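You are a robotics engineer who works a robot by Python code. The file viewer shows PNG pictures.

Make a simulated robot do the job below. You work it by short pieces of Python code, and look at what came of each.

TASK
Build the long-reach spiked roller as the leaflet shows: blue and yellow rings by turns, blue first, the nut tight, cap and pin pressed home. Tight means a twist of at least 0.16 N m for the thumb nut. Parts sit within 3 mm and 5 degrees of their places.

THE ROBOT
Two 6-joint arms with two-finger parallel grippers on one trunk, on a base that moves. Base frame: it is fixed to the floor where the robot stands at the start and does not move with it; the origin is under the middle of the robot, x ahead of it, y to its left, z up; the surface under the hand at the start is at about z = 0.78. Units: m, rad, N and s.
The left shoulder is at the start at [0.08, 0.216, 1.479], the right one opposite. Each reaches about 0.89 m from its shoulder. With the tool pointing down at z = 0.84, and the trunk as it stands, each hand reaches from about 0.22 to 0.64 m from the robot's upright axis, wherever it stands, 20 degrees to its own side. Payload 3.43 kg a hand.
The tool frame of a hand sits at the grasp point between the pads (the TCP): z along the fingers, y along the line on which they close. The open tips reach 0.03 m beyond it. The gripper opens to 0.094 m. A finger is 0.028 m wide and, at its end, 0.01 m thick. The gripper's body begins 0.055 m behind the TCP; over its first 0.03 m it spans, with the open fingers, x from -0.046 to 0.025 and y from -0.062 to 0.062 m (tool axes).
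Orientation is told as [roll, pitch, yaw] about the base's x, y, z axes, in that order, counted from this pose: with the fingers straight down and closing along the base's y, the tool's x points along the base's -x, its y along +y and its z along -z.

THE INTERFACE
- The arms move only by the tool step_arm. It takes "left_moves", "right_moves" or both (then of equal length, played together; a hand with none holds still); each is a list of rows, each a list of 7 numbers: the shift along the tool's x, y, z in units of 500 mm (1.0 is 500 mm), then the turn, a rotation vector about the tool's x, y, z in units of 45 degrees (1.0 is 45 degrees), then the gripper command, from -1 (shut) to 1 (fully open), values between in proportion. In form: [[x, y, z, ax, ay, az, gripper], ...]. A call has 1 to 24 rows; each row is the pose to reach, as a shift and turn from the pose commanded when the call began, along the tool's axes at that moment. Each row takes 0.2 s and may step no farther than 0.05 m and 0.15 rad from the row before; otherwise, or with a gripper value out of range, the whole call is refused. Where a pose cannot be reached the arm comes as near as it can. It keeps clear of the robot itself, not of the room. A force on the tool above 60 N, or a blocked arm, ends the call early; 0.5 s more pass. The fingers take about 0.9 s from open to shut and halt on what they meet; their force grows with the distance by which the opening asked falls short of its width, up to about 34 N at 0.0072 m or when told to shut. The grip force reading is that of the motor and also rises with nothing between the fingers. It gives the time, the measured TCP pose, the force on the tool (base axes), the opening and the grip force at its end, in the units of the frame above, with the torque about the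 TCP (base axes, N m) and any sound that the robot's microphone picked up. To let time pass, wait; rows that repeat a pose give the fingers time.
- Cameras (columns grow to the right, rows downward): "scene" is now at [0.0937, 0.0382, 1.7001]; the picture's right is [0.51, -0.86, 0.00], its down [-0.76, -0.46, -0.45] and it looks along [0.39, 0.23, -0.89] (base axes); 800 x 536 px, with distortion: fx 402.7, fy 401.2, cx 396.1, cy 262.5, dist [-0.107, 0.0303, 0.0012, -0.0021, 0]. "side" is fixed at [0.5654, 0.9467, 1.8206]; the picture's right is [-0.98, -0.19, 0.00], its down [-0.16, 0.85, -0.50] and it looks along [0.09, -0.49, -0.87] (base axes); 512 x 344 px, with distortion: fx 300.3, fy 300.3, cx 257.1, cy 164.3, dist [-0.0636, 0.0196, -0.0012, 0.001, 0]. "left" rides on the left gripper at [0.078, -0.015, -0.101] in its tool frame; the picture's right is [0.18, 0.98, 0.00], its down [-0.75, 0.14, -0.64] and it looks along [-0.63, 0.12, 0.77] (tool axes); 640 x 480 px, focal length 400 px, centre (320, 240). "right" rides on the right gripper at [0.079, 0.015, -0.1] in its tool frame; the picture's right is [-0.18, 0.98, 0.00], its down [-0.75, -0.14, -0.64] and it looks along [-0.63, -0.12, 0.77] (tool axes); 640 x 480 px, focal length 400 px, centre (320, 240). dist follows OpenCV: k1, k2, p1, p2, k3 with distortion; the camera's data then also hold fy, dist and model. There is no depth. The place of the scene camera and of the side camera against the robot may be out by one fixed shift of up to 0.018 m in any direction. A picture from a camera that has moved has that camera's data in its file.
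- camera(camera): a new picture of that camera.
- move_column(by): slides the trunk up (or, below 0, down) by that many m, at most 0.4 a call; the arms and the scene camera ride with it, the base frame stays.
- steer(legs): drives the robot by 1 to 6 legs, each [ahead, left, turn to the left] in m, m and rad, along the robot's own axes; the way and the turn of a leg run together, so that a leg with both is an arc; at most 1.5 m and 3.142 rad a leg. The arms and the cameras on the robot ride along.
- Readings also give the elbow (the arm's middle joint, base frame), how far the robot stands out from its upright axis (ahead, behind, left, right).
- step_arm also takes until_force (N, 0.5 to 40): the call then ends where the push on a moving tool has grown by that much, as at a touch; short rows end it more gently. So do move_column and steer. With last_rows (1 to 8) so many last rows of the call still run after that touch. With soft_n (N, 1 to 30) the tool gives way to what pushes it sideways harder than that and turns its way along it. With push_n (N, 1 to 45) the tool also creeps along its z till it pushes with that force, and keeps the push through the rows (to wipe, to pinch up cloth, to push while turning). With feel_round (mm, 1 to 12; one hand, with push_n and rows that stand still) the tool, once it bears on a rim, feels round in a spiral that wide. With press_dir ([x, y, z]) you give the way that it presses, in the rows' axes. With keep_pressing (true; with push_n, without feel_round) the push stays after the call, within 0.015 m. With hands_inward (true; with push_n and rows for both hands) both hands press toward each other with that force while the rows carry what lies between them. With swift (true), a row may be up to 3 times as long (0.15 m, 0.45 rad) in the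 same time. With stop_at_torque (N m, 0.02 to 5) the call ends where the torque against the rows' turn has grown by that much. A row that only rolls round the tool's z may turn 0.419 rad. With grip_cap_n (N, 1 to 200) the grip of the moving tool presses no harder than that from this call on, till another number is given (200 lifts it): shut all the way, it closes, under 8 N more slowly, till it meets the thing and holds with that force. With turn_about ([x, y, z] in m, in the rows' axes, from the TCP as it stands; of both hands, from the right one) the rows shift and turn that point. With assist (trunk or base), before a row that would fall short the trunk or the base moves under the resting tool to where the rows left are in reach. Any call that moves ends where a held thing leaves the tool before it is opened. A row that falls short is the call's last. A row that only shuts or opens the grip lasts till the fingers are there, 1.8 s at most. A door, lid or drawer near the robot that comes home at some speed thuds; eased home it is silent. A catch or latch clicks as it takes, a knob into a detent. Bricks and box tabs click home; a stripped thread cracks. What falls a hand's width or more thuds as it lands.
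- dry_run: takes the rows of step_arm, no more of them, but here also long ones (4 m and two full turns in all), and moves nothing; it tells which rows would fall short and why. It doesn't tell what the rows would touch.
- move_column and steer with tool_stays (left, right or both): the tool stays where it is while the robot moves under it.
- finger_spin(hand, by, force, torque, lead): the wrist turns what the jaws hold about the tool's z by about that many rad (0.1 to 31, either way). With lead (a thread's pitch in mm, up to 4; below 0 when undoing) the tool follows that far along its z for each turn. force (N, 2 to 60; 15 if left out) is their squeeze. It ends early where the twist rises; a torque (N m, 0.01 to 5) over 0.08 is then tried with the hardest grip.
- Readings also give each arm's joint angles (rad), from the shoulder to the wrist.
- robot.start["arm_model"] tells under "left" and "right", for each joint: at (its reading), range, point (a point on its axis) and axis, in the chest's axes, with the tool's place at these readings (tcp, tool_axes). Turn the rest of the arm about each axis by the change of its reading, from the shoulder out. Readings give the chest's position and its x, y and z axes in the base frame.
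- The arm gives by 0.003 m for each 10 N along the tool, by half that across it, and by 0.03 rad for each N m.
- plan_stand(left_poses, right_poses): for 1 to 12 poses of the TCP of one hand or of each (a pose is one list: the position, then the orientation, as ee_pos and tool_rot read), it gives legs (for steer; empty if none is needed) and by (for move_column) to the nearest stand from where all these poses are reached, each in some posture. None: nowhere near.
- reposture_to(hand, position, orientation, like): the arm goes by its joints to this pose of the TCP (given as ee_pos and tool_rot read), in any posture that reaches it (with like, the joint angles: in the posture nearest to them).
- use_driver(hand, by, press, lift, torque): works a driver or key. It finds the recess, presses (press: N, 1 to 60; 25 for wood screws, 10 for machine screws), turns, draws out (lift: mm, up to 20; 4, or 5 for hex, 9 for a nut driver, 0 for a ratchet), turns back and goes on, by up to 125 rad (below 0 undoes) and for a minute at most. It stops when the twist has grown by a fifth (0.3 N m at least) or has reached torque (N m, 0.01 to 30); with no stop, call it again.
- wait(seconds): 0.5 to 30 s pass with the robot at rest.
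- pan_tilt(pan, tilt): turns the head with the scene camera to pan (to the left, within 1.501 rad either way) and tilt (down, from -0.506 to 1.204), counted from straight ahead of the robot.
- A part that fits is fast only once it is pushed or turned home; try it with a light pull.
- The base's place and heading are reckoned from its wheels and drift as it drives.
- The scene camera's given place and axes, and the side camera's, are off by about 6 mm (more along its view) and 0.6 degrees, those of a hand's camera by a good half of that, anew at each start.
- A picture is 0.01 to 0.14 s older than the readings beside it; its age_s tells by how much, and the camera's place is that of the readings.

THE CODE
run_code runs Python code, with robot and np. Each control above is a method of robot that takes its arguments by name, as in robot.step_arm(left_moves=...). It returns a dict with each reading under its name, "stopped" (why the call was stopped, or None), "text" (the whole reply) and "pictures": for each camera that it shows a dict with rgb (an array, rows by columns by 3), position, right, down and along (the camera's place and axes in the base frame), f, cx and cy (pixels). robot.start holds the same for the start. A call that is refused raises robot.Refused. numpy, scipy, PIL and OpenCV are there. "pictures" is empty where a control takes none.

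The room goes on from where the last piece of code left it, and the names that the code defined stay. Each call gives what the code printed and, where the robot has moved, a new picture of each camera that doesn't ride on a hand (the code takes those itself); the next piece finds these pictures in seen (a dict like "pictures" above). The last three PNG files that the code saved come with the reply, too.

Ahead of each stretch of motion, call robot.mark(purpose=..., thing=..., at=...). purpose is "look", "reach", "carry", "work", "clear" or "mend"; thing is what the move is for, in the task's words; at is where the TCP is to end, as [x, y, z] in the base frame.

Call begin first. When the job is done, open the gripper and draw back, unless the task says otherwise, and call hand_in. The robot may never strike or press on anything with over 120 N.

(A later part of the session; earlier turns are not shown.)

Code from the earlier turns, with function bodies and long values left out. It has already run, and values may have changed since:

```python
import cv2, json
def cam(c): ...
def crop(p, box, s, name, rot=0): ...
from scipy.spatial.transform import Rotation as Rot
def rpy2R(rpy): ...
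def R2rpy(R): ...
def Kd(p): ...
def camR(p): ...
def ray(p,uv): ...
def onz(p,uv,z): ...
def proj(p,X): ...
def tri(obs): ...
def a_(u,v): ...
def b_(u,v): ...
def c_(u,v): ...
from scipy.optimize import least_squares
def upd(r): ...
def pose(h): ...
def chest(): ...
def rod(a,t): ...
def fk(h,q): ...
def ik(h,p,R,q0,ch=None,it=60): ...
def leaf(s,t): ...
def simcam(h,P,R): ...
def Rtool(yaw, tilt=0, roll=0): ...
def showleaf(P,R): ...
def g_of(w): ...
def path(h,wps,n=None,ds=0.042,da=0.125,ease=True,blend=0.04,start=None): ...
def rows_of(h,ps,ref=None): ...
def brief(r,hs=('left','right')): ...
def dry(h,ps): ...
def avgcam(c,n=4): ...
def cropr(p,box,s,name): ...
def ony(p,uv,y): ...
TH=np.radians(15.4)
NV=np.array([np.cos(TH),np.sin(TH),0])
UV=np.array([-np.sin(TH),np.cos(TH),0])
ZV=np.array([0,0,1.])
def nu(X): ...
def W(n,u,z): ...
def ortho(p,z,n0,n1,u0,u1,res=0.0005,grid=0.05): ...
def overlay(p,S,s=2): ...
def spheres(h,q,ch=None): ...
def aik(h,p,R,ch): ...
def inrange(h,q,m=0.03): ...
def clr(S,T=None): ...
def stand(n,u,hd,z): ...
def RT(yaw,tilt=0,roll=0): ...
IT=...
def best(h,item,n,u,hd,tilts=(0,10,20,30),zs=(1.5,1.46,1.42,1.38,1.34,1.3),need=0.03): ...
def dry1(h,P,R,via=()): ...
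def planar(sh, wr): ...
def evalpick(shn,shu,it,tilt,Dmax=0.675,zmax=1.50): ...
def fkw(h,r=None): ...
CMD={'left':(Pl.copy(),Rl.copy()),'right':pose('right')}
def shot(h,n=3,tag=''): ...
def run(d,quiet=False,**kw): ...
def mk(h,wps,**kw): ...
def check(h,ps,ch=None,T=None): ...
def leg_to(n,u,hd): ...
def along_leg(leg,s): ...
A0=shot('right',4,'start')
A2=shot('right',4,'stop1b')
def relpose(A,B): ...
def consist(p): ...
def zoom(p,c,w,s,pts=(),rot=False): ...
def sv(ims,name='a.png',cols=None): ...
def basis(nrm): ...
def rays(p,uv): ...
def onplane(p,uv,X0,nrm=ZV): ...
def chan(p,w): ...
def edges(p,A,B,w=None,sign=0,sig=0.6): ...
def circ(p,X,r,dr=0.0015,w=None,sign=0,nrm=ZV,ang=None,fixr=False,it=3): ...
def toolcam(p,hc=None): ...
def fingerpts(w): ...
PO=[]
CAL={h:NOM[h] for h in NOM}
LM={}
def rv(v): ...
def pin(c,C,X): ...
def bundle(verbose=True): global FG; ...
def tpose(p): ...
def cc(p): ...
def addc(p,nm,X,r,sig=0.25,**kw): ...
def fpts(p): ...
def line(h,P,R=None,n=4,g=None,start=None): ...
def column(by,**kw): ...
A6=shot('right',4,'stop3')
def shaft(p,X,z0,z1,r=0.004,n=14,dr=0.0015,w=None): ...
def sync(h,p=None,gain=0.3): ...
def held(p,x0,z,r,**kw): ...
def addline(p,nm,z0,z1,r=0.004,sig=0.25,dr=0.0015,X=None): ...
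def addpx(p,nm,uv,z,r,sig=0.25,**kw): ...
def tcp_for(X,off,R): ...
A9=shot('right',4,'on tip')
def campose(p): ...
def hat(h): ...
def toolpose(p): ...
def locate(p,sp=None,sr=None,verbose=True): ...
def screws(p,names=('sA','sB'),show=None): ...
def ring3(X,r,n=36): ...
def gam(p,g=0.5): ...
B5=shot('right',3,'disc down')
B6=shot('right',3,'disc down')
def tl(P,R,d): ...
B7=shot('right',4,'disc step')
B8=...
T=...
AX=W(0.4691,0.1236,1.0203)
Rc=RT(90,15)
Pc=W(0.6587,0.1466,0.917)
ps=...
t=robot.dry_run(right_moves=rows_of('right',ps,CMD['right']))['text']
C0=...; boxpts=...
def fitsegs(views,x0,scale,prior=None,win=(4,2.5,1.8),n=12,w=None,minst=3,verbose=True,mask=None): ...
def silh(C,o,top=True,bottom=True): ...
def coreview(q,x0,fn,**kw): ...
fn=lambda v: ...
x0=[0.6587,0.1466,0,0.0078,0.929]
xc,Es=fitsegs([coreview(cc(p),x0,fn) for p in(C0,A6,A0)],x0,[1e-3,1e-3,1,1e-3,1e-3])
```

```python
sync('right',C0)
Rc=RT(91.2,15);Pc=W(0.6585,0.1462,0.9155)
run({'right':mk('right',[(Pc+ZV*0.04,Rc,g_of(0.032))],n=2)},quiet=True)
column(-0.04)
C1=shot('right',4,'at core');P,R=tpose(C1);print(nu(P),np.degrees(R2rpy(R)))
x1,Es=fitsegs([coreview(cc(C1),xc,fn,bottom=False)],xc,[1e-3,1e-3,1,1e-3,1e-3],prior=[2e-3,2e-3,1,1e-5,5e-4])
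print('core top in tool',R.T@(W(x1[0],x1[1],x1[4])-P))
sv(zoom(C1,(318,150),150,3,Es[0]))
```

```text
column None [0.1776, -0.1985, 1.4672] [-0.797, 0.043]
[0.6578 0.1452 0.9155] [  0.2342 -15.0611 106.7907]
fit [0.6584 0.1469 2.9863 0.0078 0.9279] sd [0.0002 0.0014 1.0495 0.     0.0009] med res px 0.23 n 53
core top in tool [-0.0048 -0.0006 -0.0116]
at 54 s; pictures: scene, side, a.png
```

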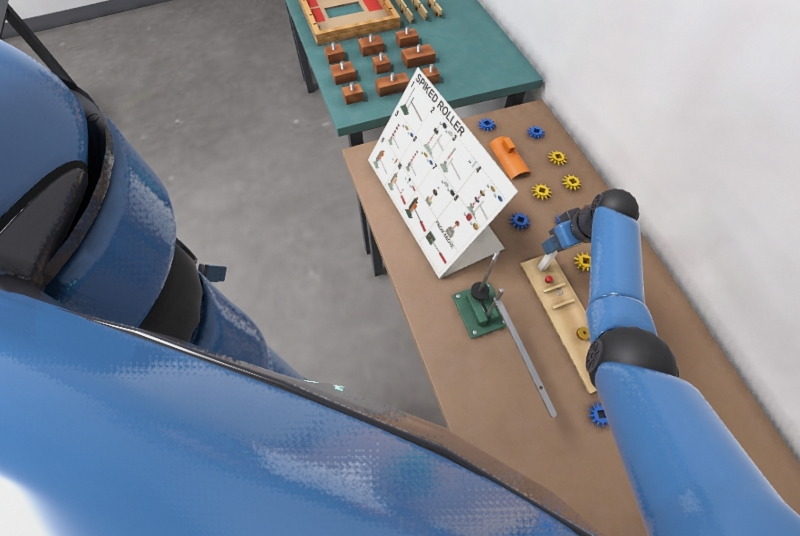

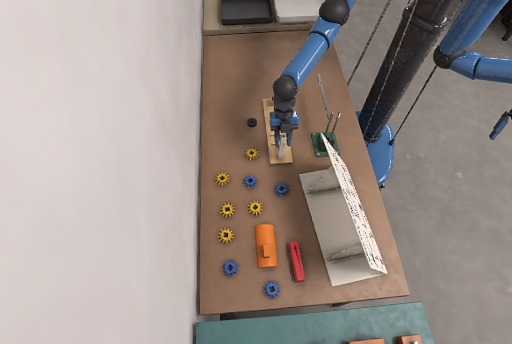

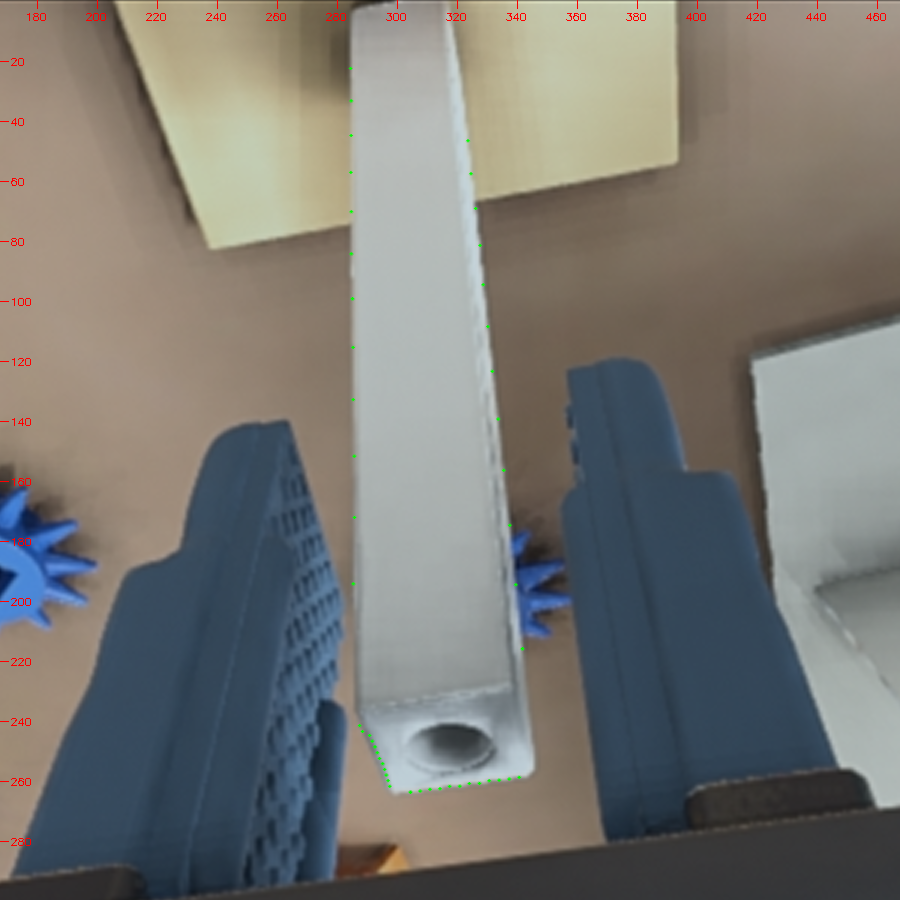

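```python
sync('right',C1);P,R=CMD['right'];P=P+R@[0,-0.0005,0]+UV*0.0007
run({'right':[(P,R,g_of(0.024)),(P,R,-1.)]},grip_cap_n=26)
C2=shot('right',4,'grip core')
robot.mark(purpose='carry',thing='core',at=(AX*[1,1,0]+[0,0,0.975]).tolist())
r=column(0.041,until_force=10);brief(r,('right',))
C3=shot('right',4,'core lifted')
sv([zoom(p,(318,140),145,3) for p in(C2,C3)])
```

```text
t 55.2 stopped: None
  right [0.5973, 0.3155, 0.9137] [  0.3 -15.  106.7] F [0.8, -0.1, 0.5] T [-0.01, 0.0, 0.01] open 0.0194 ff 24.0
  >> ["right joints allow a turn about the tool's z of: [3.665, -2.269]"]
column None [0.1786, -0.1984, 1.505] [-0.838, 0.002]
t 58.4 stopped: None
  right [0.5968, 0.3158, 0.9557] [  0.3 -15.  106.7] F [-0.1, -0.3, 0.2] T [0.0, -0.01, 0.02] open 0.0194 ff 23.8
at 58 s; pictures: scene, side, a.png
```

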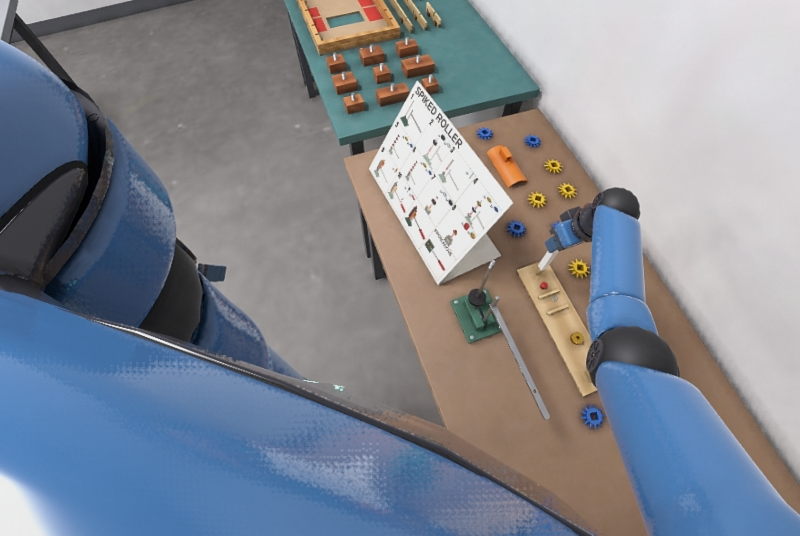

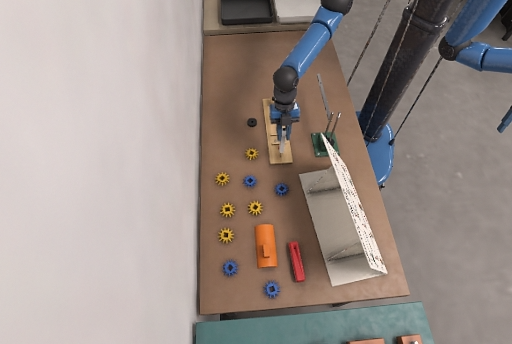

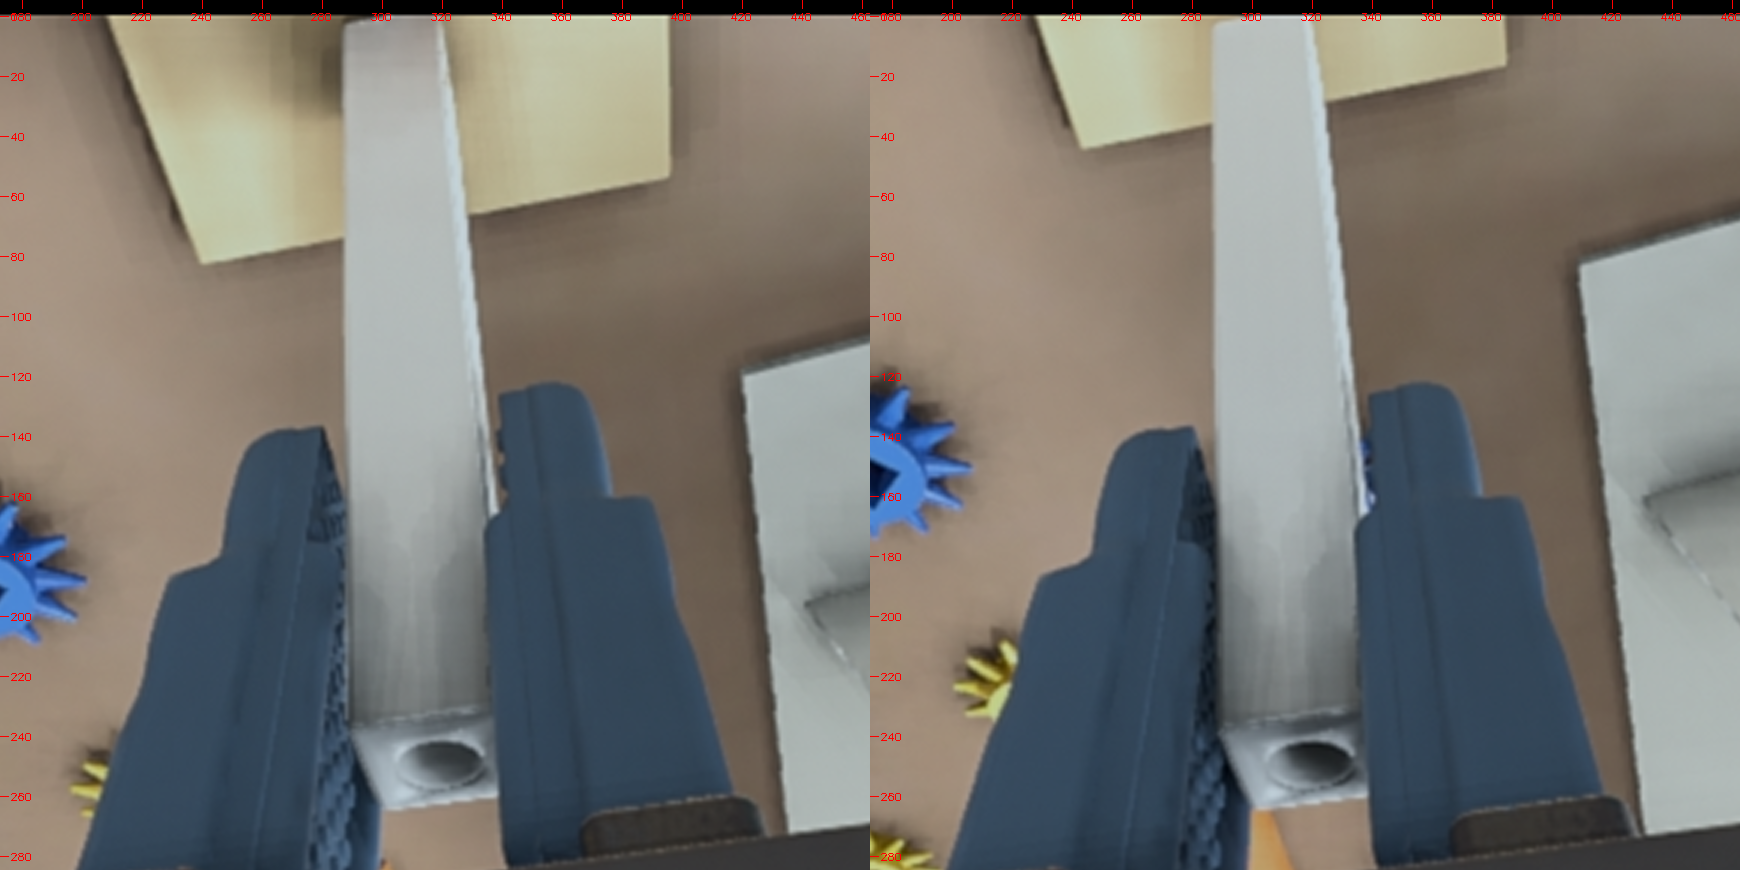

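```python
P,R=tpose(C2)
Cb0=R.T@(W(xc[0],xc[1],0.788)-P);Rcore0=R.T@rv(ZV*(TH+np.radians(xc[2])));print('bottom in tool',Cb0)
def corefn(v):
    Rr=Rcore0@rv(v[3:6]);return np.array([Cb0+Rcore0@v[:3]+Rr@[sx*0.0078,sy*0.0078,z] for z in(0,0.141) for sx,sy in((1,1),(-1,1),(-1,-1),(1,-1))])
def corefit(p):
    tc=toolcam(p,CAL['right'])
    msk=lambda q,U:~(((U[:,0]>327)&(U[:,1]>120))|((U[:,0]<298)&(U[:,1]>165)&(U[:,1]<255)))
    v,Es=fitsegs([coreview(tc,np.zeros(6),corefn,bottom=False)],np.zeros(6),[1e-3]*3+[1e-2]*3,prior=[1e-3,3e-4,3e-4,3e-3,1e-2,2e-2],mask=msk,n=30)
    return v,Es[0],tc
ims=[]
for p in(C2,C3):
    v,E,tc=corefit(p);C=corefn(v);print(proj(tc,C[:4]));ims+= [zoom(p,(303,22),24,10,list(proj(tc,C))+list(E)),zoom(p,(315,245),30,8,list(proj(tc,C))+list(E))]
sv(ims,cols=2)
Cb=corefn(v)[:4].mean(0);Rcore=Rcore0@rv(v[3:6]);print(Cb)
def core_pose(yaw,zb,xy=None):
    R=rv(ZV*(TH+np.radians(yaw)))@Rcore.T;X=np.r_[(AX if xy is None else xy)[:2],zb];return X-R@Cb,R
for yaw in(0,-10,-17):
    P,R=core_pose(yaw,AX[2]+0.006);print(yaw,nu(P),np.degrees(R2rpy(R)),aik('right',P,R,chest()))
```

```text
bottom in tool [0.0321 0.0009 0.1225]
fit [ 0.0007 -0.0001 -0.0009  0.0008  0.0032  0.0003] sd [0.0001 0.0006 0.0006 0.0061 0.0021 0.0106] med res px 0.19 n 76
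[[294.3746  33.6716]
 [323.8516  27.4333]
 [318.2661  -4.3486]
 [286.9366   2.5989]]
fit [ 0.0008 -0.0003 -0.0008  0.0004  0.0015  0.0063] sd [0.0001 0.001  0.0007 0.0059 0.002  0.013 ] med res px 0.15 n 76
[[294.144   33.4641]
 [323.6163  27.0105]
 [317.8175  -4.7981]
 [286.4961   2.3893]]
[0.0326 0.0001 0.1231]
0 [0.4694 0.1232 1.1537] [  0.1205 -15.0426 104.714 ] [-0.5299  0.3994  0.      1.8341  0.0939 -1.9833 -0.281 ]
-10 [0.4694 0.1231 1.1537] [  0.1205 -15.0426  94.714 ] [-0.5501  0.3941  0.      1.8429  0.0401 -1.9764 -0.1141]
-17 [0.4693 0.1231 1.1537] [  0.1205 -15.0426  87.714 ] [-0.5648  0.3928  0.      1.8449  0.0016 -1.975   0.0029]
at 58 s; pictures: a.png
```

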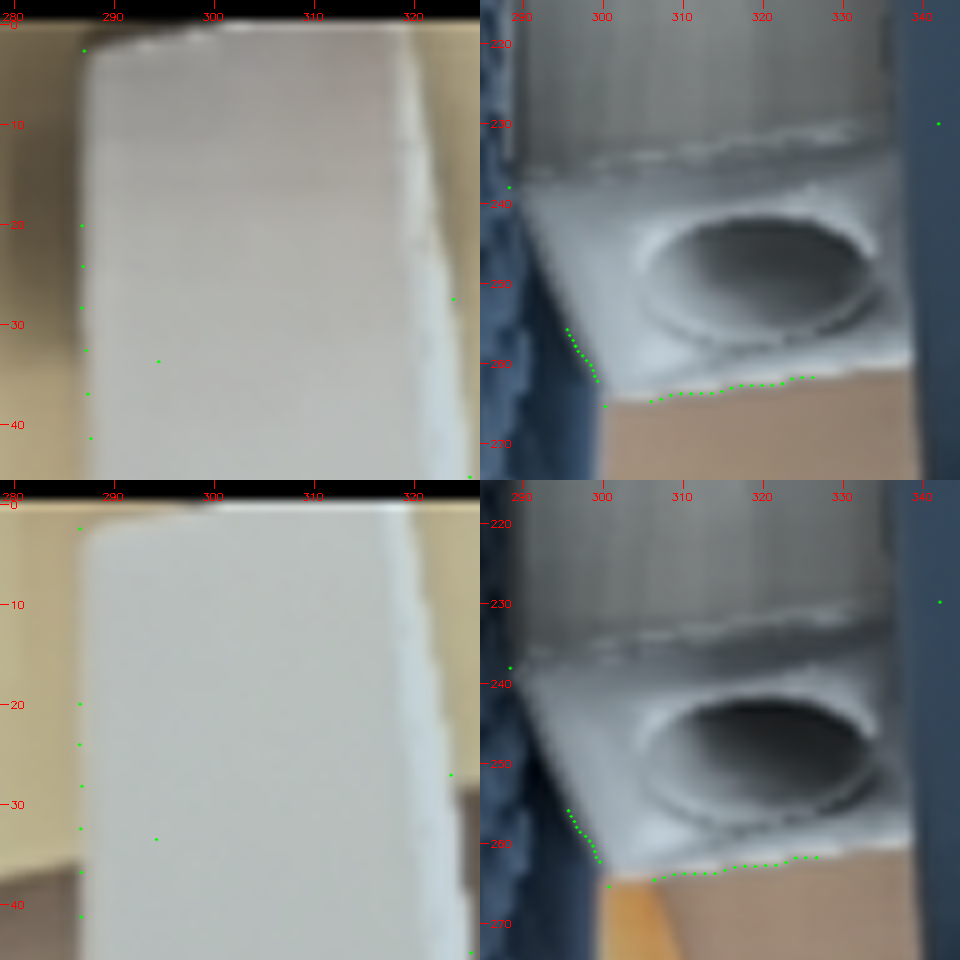

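```python
sync('right',C3)
Pp,Rp=core_pose(0,AX[2]+0.006)
ps=mk('right',[(W(0.635,0.14,1.09),None),(W(0.54,0.125,1.166),None),(Pp,Rp)],blend=0.035,ds=0.036);check('right',ps)
t=robot.dry_run(right_moves=rows_of('right',ps,CMD['right']))['text'];print(t)
if t.startswith('every'):
    run({'right':ps});C4=shot('right',4,'core over tip')
    v,E,tc=corefit(C4);Cb=corefn(v)[:4].mean(0);P,R=tpose(C4);print('bottom',nu(P+R@Cb),'axis',R@Rcore0@rv(v[3:6])@ZV)
    sv([zoom(C4,(303,22),24,10,list(proj(tc,corefn(v)))),zoom(C4,(318,140),145,2)])
```

```text
rows 11 leaflet clearance 0.073 at 0 max dq 0.17 q_end [-0.53  0.4   0.    1.83  0.09 -1.98 -0.28]
every row is in reach
t 61.2 stopped: None
  right [0.418, 0.2415, 1.1516] [  0.1 -15.3 104.6] F [0.7, -0.1, -0.4] T [-0.02, -0.01, 0.03] open 0.0194 ff 23.6
  >> ["right joints allow a turn about the tool's z of: [3.142, -2.618]"]
fit [ 0.0031  0.0106 -0.0079  0.0011  0.0042  0.0237] sd [0.0003 0.0023 0.0015 0.0065 0.0026 0.0245] med res px 0.15 n 75
bottom [0.4702 0.1343 1.0177] axis [ 0.0041 -0.0052  1.    ]
at 61 s; pictures: scene, side, a.png
```

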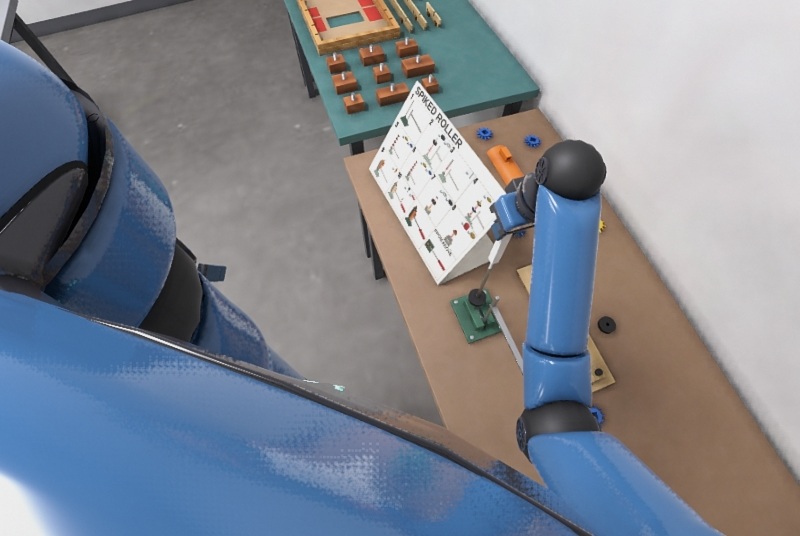

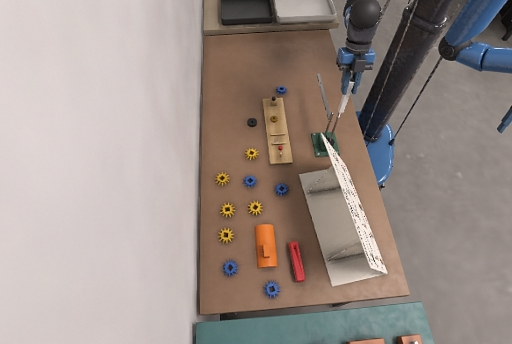

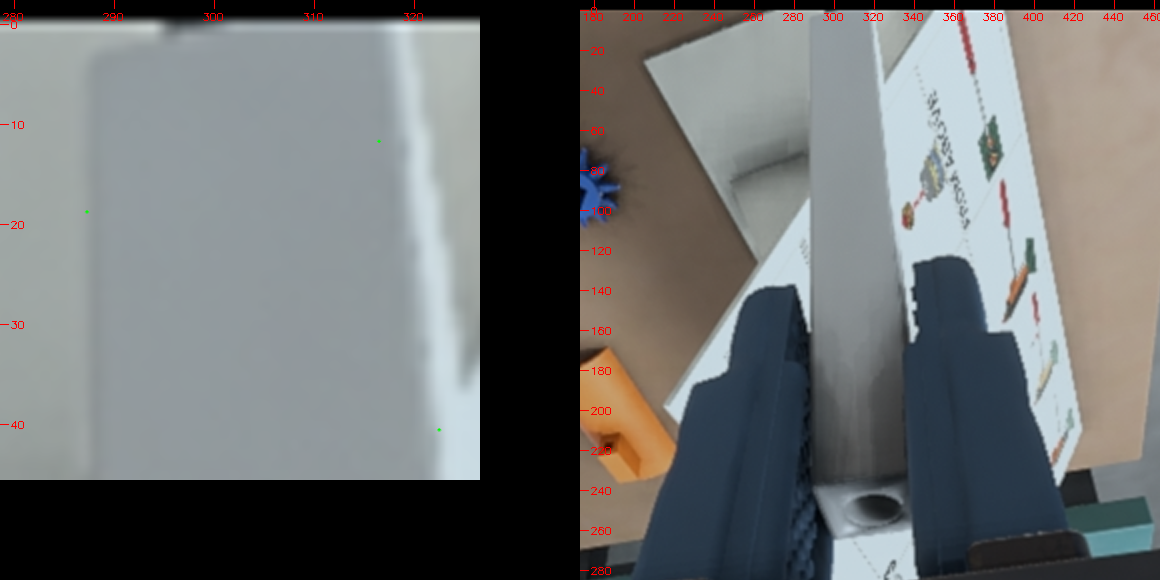

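```python
v3,E,tc=corefit(C3);Cb=corefn(v3)[:4].mean(0);Rcore=Rcore0@rv(v3[3:6])
P,R=tpose(C4);print('bottom',nu(P+R@Cb),'axis',nu(R@Rcore@ZV))
q=cc(C4);print(proj(q,[AX,AX-ZV*0.003+NV*0.0037,AX-ZV*0.01+NV*0.0038,AX-ZV*0.01-NV*0.0038]))
print(C4['rgb'][0,288:322,1]);print(C4['rgb'][1,288:322,1])
```

```text
fit [ 0.0008 -0.0003 -0.0008  0.0004  0.0015  0.0063] sd [0.0001 0.001  0.0007 0.0059 0.002  0.013 ] med res px 0.15 n 76
bottom [0.4678 0.1234 1.0248] axis [-0.0001 -0.0055  1.    ]
[[302.9077  11.4719]
 [295.725   10.1617]
 [295.2986   3.5751]
 [309.4708   0.3069]]
[174 175 175 177 180 185 178 120  82  86  90 105 121 139 156 157 155 156
 156 156 156 156 156 156 156 157 157 156 158 174 196 206 190 185]
[175 175 175 175 177 180 175 143 135 152 153 152 152 153 156 155 155 156
 156 156 156 156 156 156 156 156 156 156 157 170 193 208 191 185]
at 61 s; pictures: none, as the robot has not moved
```

```python
CMD['right']=tpose(C4)
ps=[(*core_pose(0,AX[2]+d),-1.) for d in(0.004,0.003,0.0015,0,-0.0015,-0.003,-0.005,-0.008,-0.012,-0.016,-0.02,-0.023)]
r=run({'right':ps},until_force=4)
C5=shot('right',4,'core on tip');P,R=tpose(C5);print('bottom',nu(P+R@Cb),'axis',nu(R@Rcore@ZV))
sv([zoom(C5,(303,22),24,10,list(proj(tc,corefn(v3)))),zoom(C5,(318,140),145,2)])
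```

```text
t 64.0 stopped: None
  right [0.4206, 0.2431, 1.1259] [ -0.1 -14.7 104.7] F [0.5, -0.1, -0.5] T [-0.01, -0.04, 0.05] open 0.0194 ff 23.6
  >> ["right joints allow a turn about the tool's z of: [3.142, -2.618]"]
bottom [0.4704 0.1236 0.9987] axis [-0.0051  0.0048  1.    ]
at 64 s; pictures: scene, side, a.png
```

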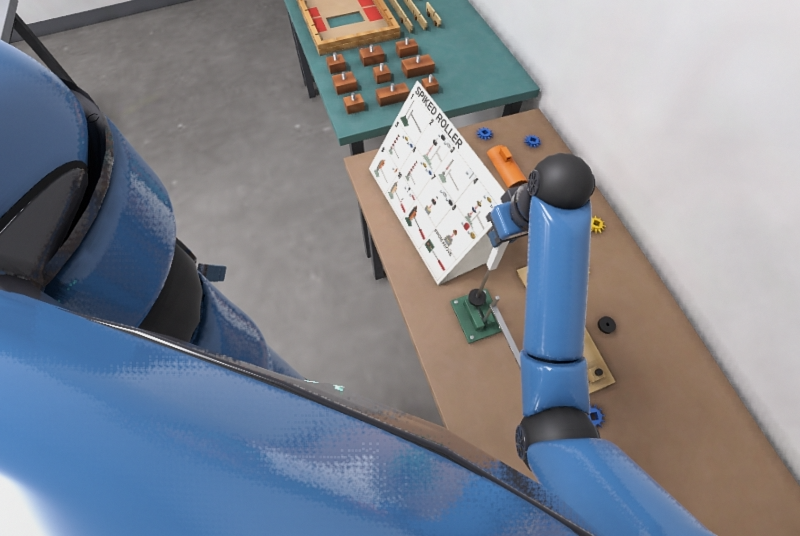

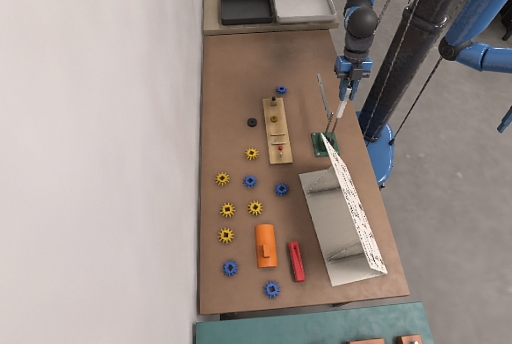

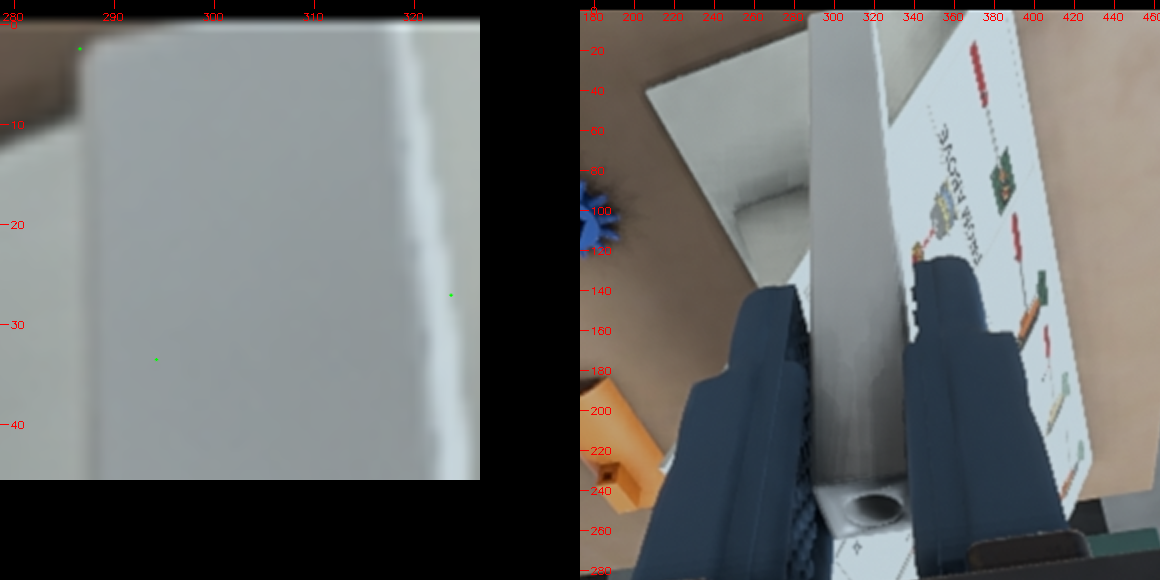

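```python
def half(h,p):
    P,R=tpose(p);P0,R0=CMD[h];CMD[h]=((P+P0)/2,R0@rv(0.5*Rot.from_matrix(R0.T@R).as_rotvec()))
half('right',C5)
zs=np.r_[0.996,0.994,0.992,0.989,np.arange(0.984,0.845,-0.009),0.843,0.840,0.837]
ps=[(*core_pose(0,z),-1.) for z in zs];print(len(ps))
r=run({'right':ps},until_force=8)
C6=shot('right',4,'core down');P,R=tpose(C6);print('bottom',nu(P+R@Cb),'axis',nu(R@Rcore@ZV))
sv([zoom(C6,(318,150),150,3)])
```

```text
23
t 71.3 stopped: None
  right [0.4189, 0.2432, 0.9669] [  0.2 -15.  104.5] F [0.6, 0.4, 3.4] T [0.02, -0.01, -0.02] open 0.0194 ff 23.3
  >> ["right joints allow a turn about the tool's z of: [3.316, -2.618]"]
bottom [0.4683 0.1238 0.8396] axis [ 0.003  -0.0003  1.    ]
at 71 s; pictures: scene, side, a.png
```

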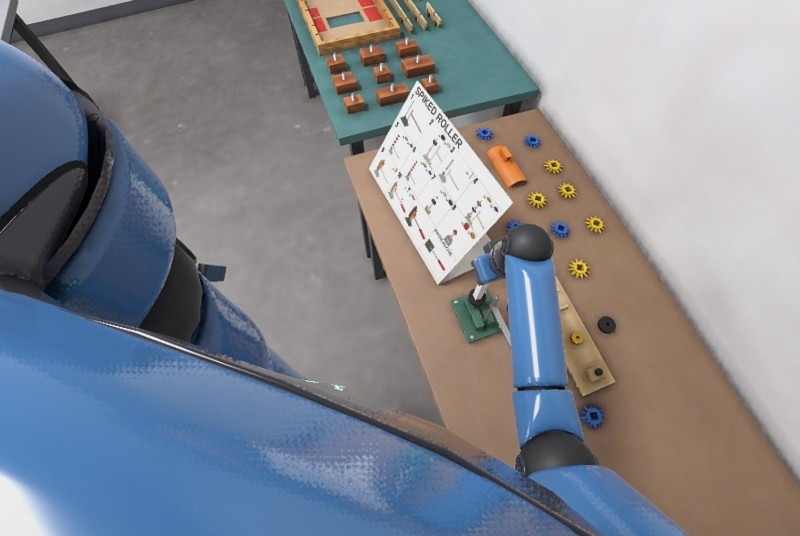

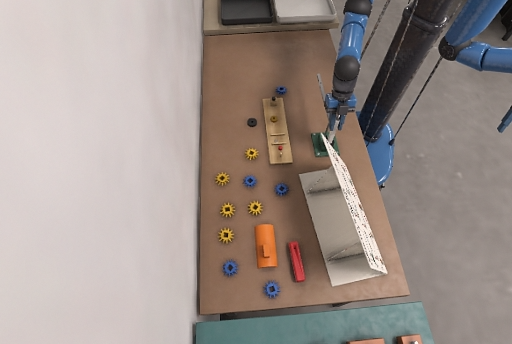

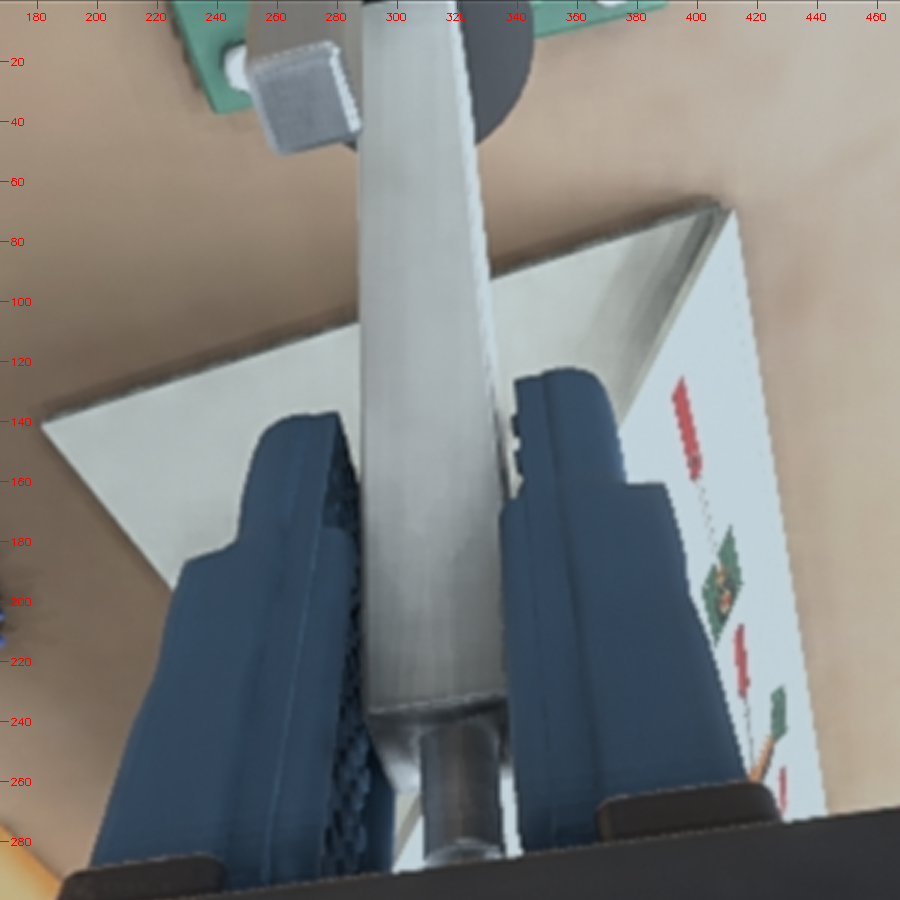

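```python
def sq(c,ang,hw,a=None,b=None):
    a=NV if a is None else a;b=UV if b is None else b
    t=np.radians(ang);e1=np.cos(t)*a+np.sin(t)*b;e2=-np.sin(t)*a+np.cos(t)*b
    return np.array([c+hw*(sx*e1+sy*e2) for sx,sy in((1,1),(-1,1),(-1,-1),(1,-1))])
def patch(q,X,half=0.035,res=0.0002,a=None,b=None):
    a=NV if a is None else a;b=UV if b is None else b
    s=np.arange(half,-half,-res);A,B=np.meshgrid(s,s,indexing='ij')
    uv=proj(q,(X+A[...,None]*a+B[...,None]*b).reshape(-1,3)).reshape(A.shape+(2,)).astype(np.float32)
    return cv2.remap(q['rgb'],uv[...,0],uv[...,1],cv2.INTER_CUBIC),s
HWR=0.0083
def ringfit(q,X,search=0.008,a=None,b=None,freehw=False,verbose=False):
    """square hole of a ring's top face: centre, angle (deg mod 90), half width"""
    a=NV if a is None else a;b=UV if b is None else b;X=np.array(X,float)
    res=0.0004;im,s=patch(q,X,0.014+search,res,a,b);g=im.astype(np.float32)
    best=(-1,);k=np.arange(-30,31)*res;KA,KB=np.meshgrid(-k,-k,indexing='ij')
    gx=np.stack([cv2.Sobel(g[...,c],cv2.CV_32F,1,0) for c in range(3)],-1);gy=np.stack([cv2.Sobel(g[...,c],cv2.CV_32F,0,1) for c in range(3)],-1)
    for ang in range(0,90,3):
        t=np.radians(ang);e1=KA*np.cos(t)+KB*np.sin(t);e2=-KA*np.sin(t)+KB*np.cos(t)
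        G1=np.sqrt(np.linalg.norm(gy*np.cos(t)+gx*np.sin(t),axis=2));G2=np.sqrt(np.linalg.norm(-gy*np.sin(t)+gx*np.cos(t),axis=2));sc=0
        for G,p_,o_ in((G1,e1,e2),(G2,e2,e1)):
            K=(np.exp(-((abs(p_)-HWR)/0.0005)**2)*(abs(o_)<HWR*0.9)).astype(np.float32);sc=sc+cv2.matchTemplate(G.astype(np.float32),K,cv2.TM_CCORR)
        i,j=np.unravel_index(sc.argmax(),sc.shape)
        if sc[i,j]>best[0]: best=(sc[i,j],ang,s[i+30],s[j+30])
    def fn(v): C=sq(X+v[0]*a+v[1]*b,v[2],v[3],a,b);return [(C[i],C[(i+1)%4]) for i in range(4)]
    v,Es=fitsegs([(q,fn)],[best[2],best[3],best[1],HWR],[1e-3,1e-3,1,1e-3],prior=[2e-3,2e-3,10,1e-3 if freehw else 3e-4],win=(2,1.5),verbose=verbose,minst=2)
    return dict(X=X+v[0]*a+v[1]*b,ang=v[2]%90,hw=v[3],E=Es[0])
def showring(q,f,a=None,b=None,res=0.0002):
    im,s=patch(q,f['X'],0.035,res,a,b);im=np.ascontiguousarray(im);c=len(s)/2
    def px(r,t): return (int(c-r*np.sin(t)/res),int(c-r*np.cos(t)/res))
    t0=np.radians(f['ang'])
    for i in range(4): cv2.line(im,px(f['hw']*2**.5,t0+np.pi/4+i*np.pi/2),px(f['hw']*2**.5,t0+np.pi/4+(i+1)*np.pi/2),(255,0,0),1)
    for i in range(12): cv2.circle(im,px(0.03,t0+i*np.pi/6),2,(255,0,0),-1)
    return im
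RING={};ims=[]
for k,p in[('B5',A0),('Y5',A0),('Y5',A6),('B2',A6),('Y4',A6),('Y3',A6),('Y2',A6),('B3',C0)]:
    X=W(IT[k][0]+0.005,IT[k][1]+0.006,0.794);f=ringfit(cc(p),X,freehw=True);RING[k]=f;print(k,p['tag'],nu(f['X']),round(f['ang'],1),round(f['hw']*1e3,2));ims.append(showring(cc(p),f))
sv(ims,cols=4)
```

```text
B5 start [ 0.6174 -0.2108  0.794 ] 75.8 8.2
Y5 start [0.774  0.1243 0.794 ] 61.3 8.15
Y5 stop3 [0.7734 0.1242 0.794 ] 61.8 8.26
B2 stop3 [0.7853 0.2473 0.794 ] 42.1 7.95
Y4 stop3 [0.8914 0.2292 0.794 ] 45.1 8.21
Y3 stop3 [0.7729 0.3563 0.794 ] 52.0 7.95
Y2 stop3 [0.8739 0.3576 0.794 ] 4.3 7.99
B3 pre core [0.6705 0.2891 0.794 ] 48.3 8.16
at 71 s; pictures: a.png
```

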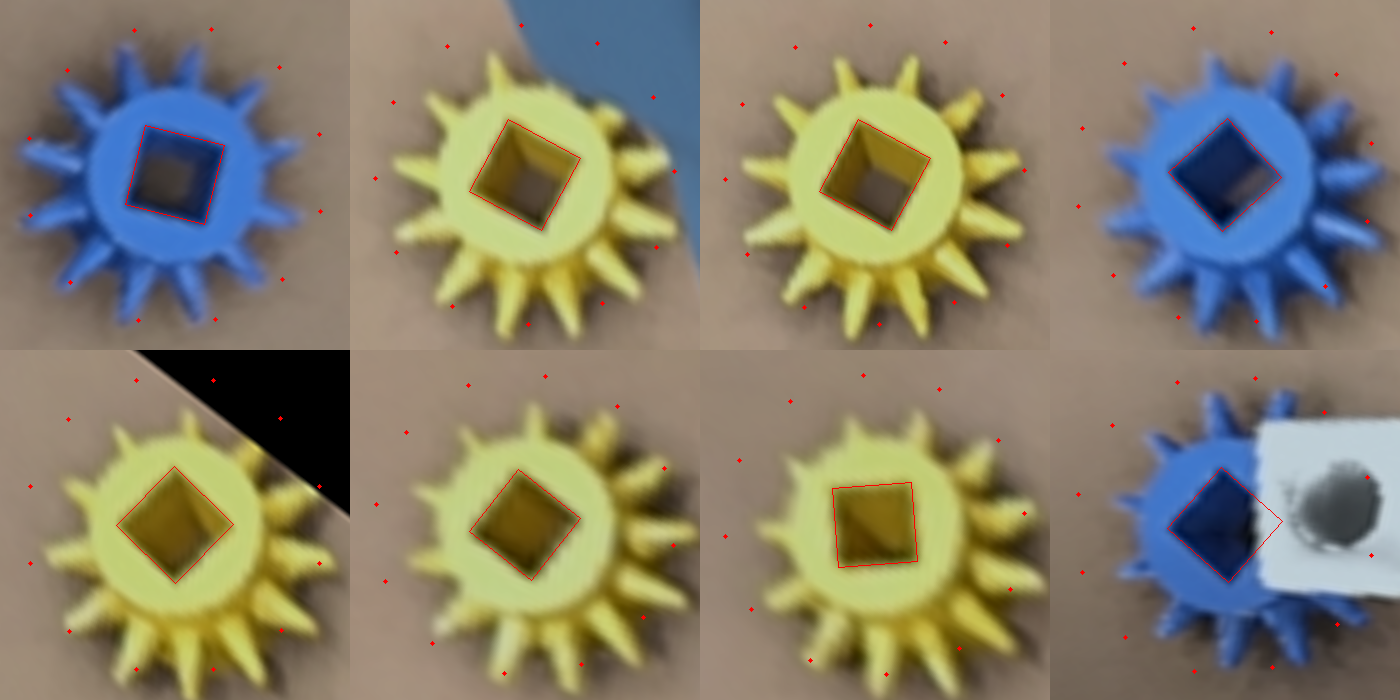

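```python
robot.mark(purpose='clear',thing='core',at=W(0.469,0.085,1.02).tolist())
half('right',C6)
run({'right':[(CMD['right'][0]+ZV*0.001,CMD['right'][1],g_of(0.04))]},quiet=True)
C7=shot('right',4,'core released')
X=RING['B5']['X'];yaw=60.8
robot.mark(purpose='reach',thing='blue ring',at=[X[0],X[1],0.812])
ps=mk('right',[(W(0.469,0.08,1.02),RT(89,12),None),(W(0.56,-0.08,0.99),RT(72,4),g_of(0.075)),(np.r_[X[:2],0.90]+UV*0.01,RT(yaw),None),(np.r_[X[:2],0.865],RT(yaw),None)],blend=0.025);check('right',ps)
run({'right':ps});p=shot('right',4,'pre B5')
f=ringfit(cc(p),X,freehw=True);print(nu(f['X']),f['ang'],f['hw'])
sv([zoom(C7,(318,150),150,2),zoom(p,(318,130),130,3,f['E']),showring(cc(p),f,res=0.00012)])
```

```text
rows 13 leaflet clearance 0.091 at 0 max dq 0.14 q_end [ 0.26 -0.05  0.    1.52  0.   -1.46 -0.63]
t 75.0 stopped: None
  right [0.6502, -0.0395, 0.8644] [-0.1  0.1 76.3] F [-0.8, 0.2, -0.6] T [0.01, -0.02, 0.02] open 0.0749 ff 0.0
  >> ["right joints allow a turn about the tool's z of: [3.491, -2.269]"]
[ 0.6166 -0.2107  0.794 ] 75.85029440568597 0.008367470300128412
at 75 s; pictures: scene, side
```

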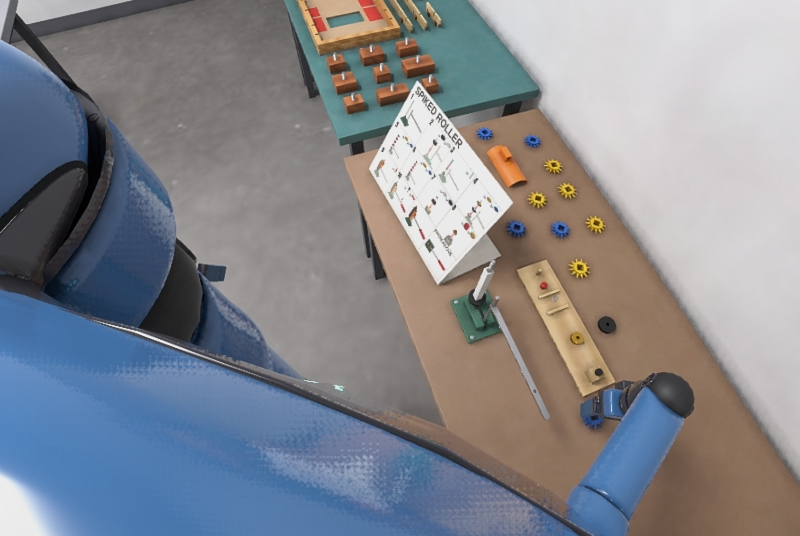

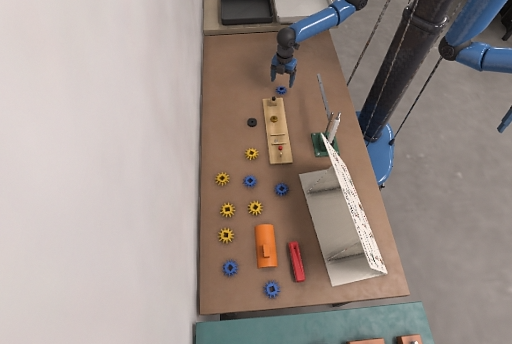

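View /workdir/runs/start0/a.png

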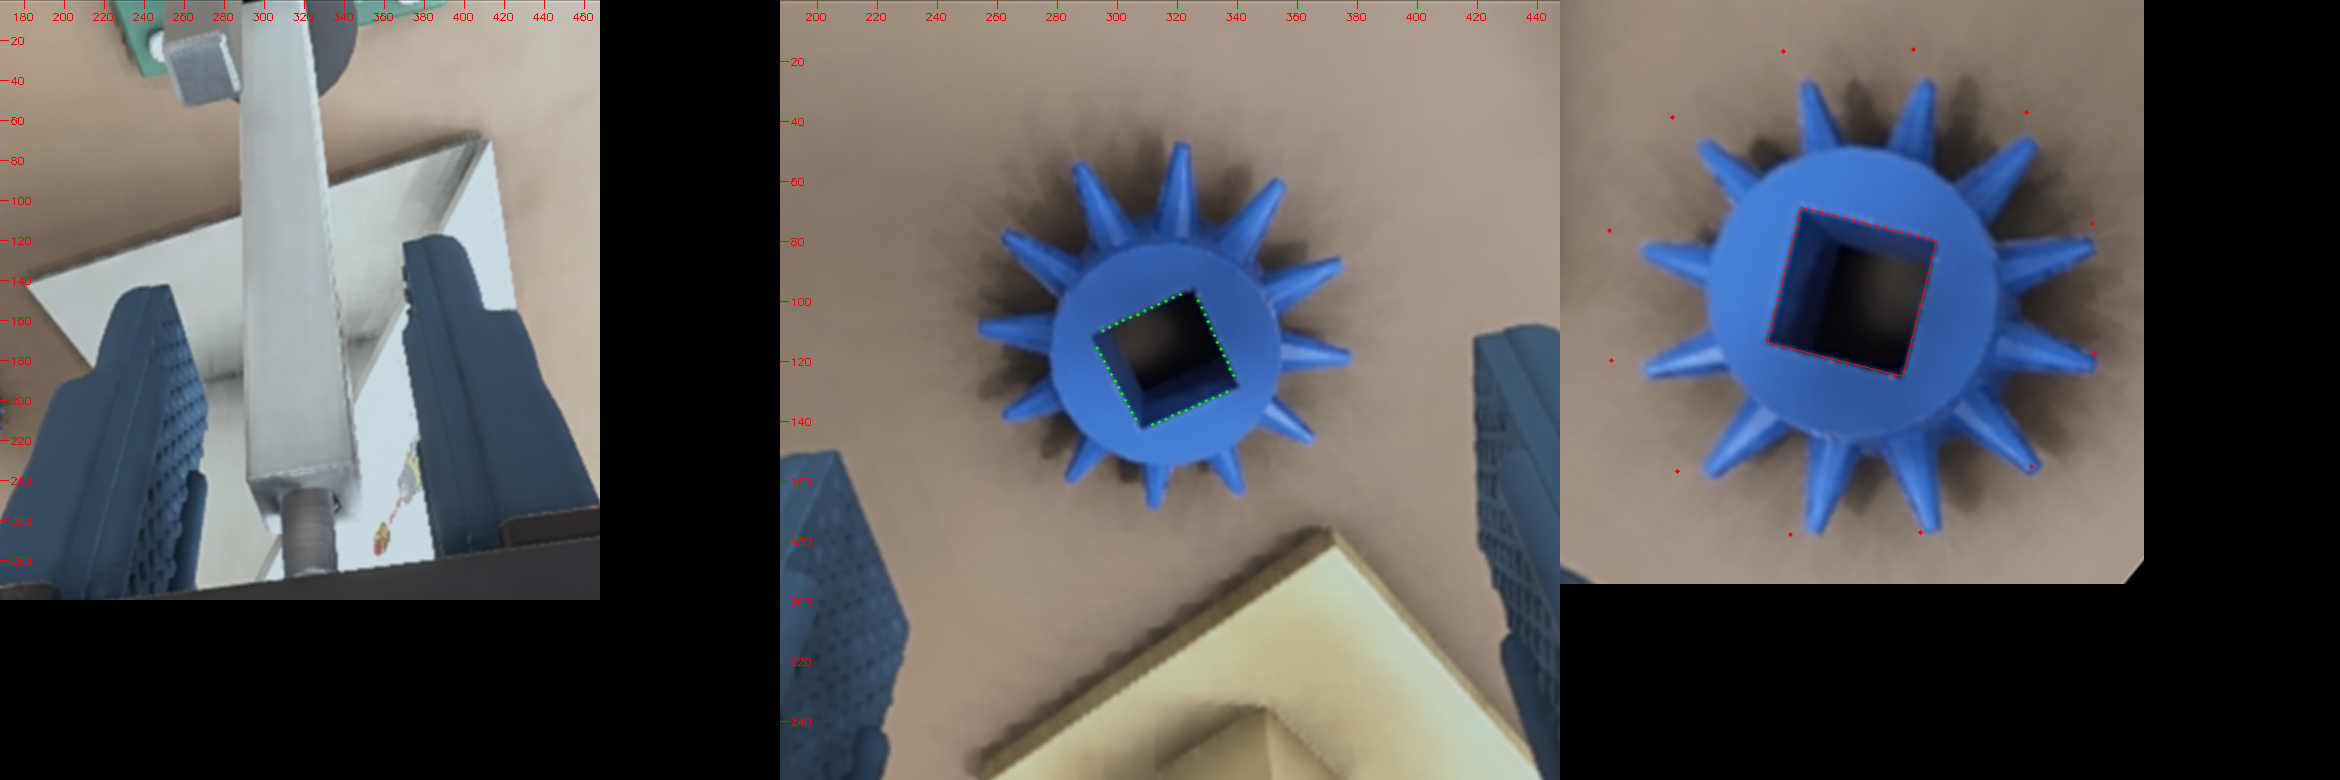

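```python
HWR=0.00835
TX=np.array([1.,0,0]);TY=np.array([0,1.,0])
def ring_in_hand(p,z,X0=(0,0),Rr=None,**kw):
    """Rr: ring's plane axes in the tool (columns a,b,normal down)"""
    Rr=np.eye(3) if Rr is None else Rr
    tc=toolcam(p,CAL[p['hand']]);X0=np.array([X0[0],X0[1],z])
    return ringfit(tc,X0,search=0.004,a=Rr[:,0],b=Rr[:,1],**kw),tc
PRE=p
half('right',p)
X=f['X']
run({'right':mk('right',[(np.r_[X[:2],0.8122],RT(f['ang']-15),g_of(0.068))],n=4)},quiet=True)
run({'right':[(*CMD['right'],-1.)]},grip_cap_n=22)
G=shot('right',4,'grip B5');P,R=tpose(G);zt=(R.T@(X-P))[2];print(nu(P),zt)
fh,tc=ring_in_hand(G,zt,freehw=True);print(fh['X'],fh['ang'],fh['hw'])
sv([zoom(G,(318,165),100,4,fh['E'])])
```

```text
t 77.4 stopped: None
  right [0.6513, -0.0393, 0.8125] [-0.1  0.1 76.3] F [0.3, -0.3, 1.1] T [0.0, 0.0, -0.02] open 0.0555 ff 19.9
  >> ["right joints allow a turn about the tool's z of: [3.491, -2.269]"]
[ 0.6182 -0.2106  0.8125] 0.018521592554157446
[ 0.001  -0.0001  0.0185] 75.16712736388602 0.008377305701784805
at 77 s; pictures: scene, side, a.png
```

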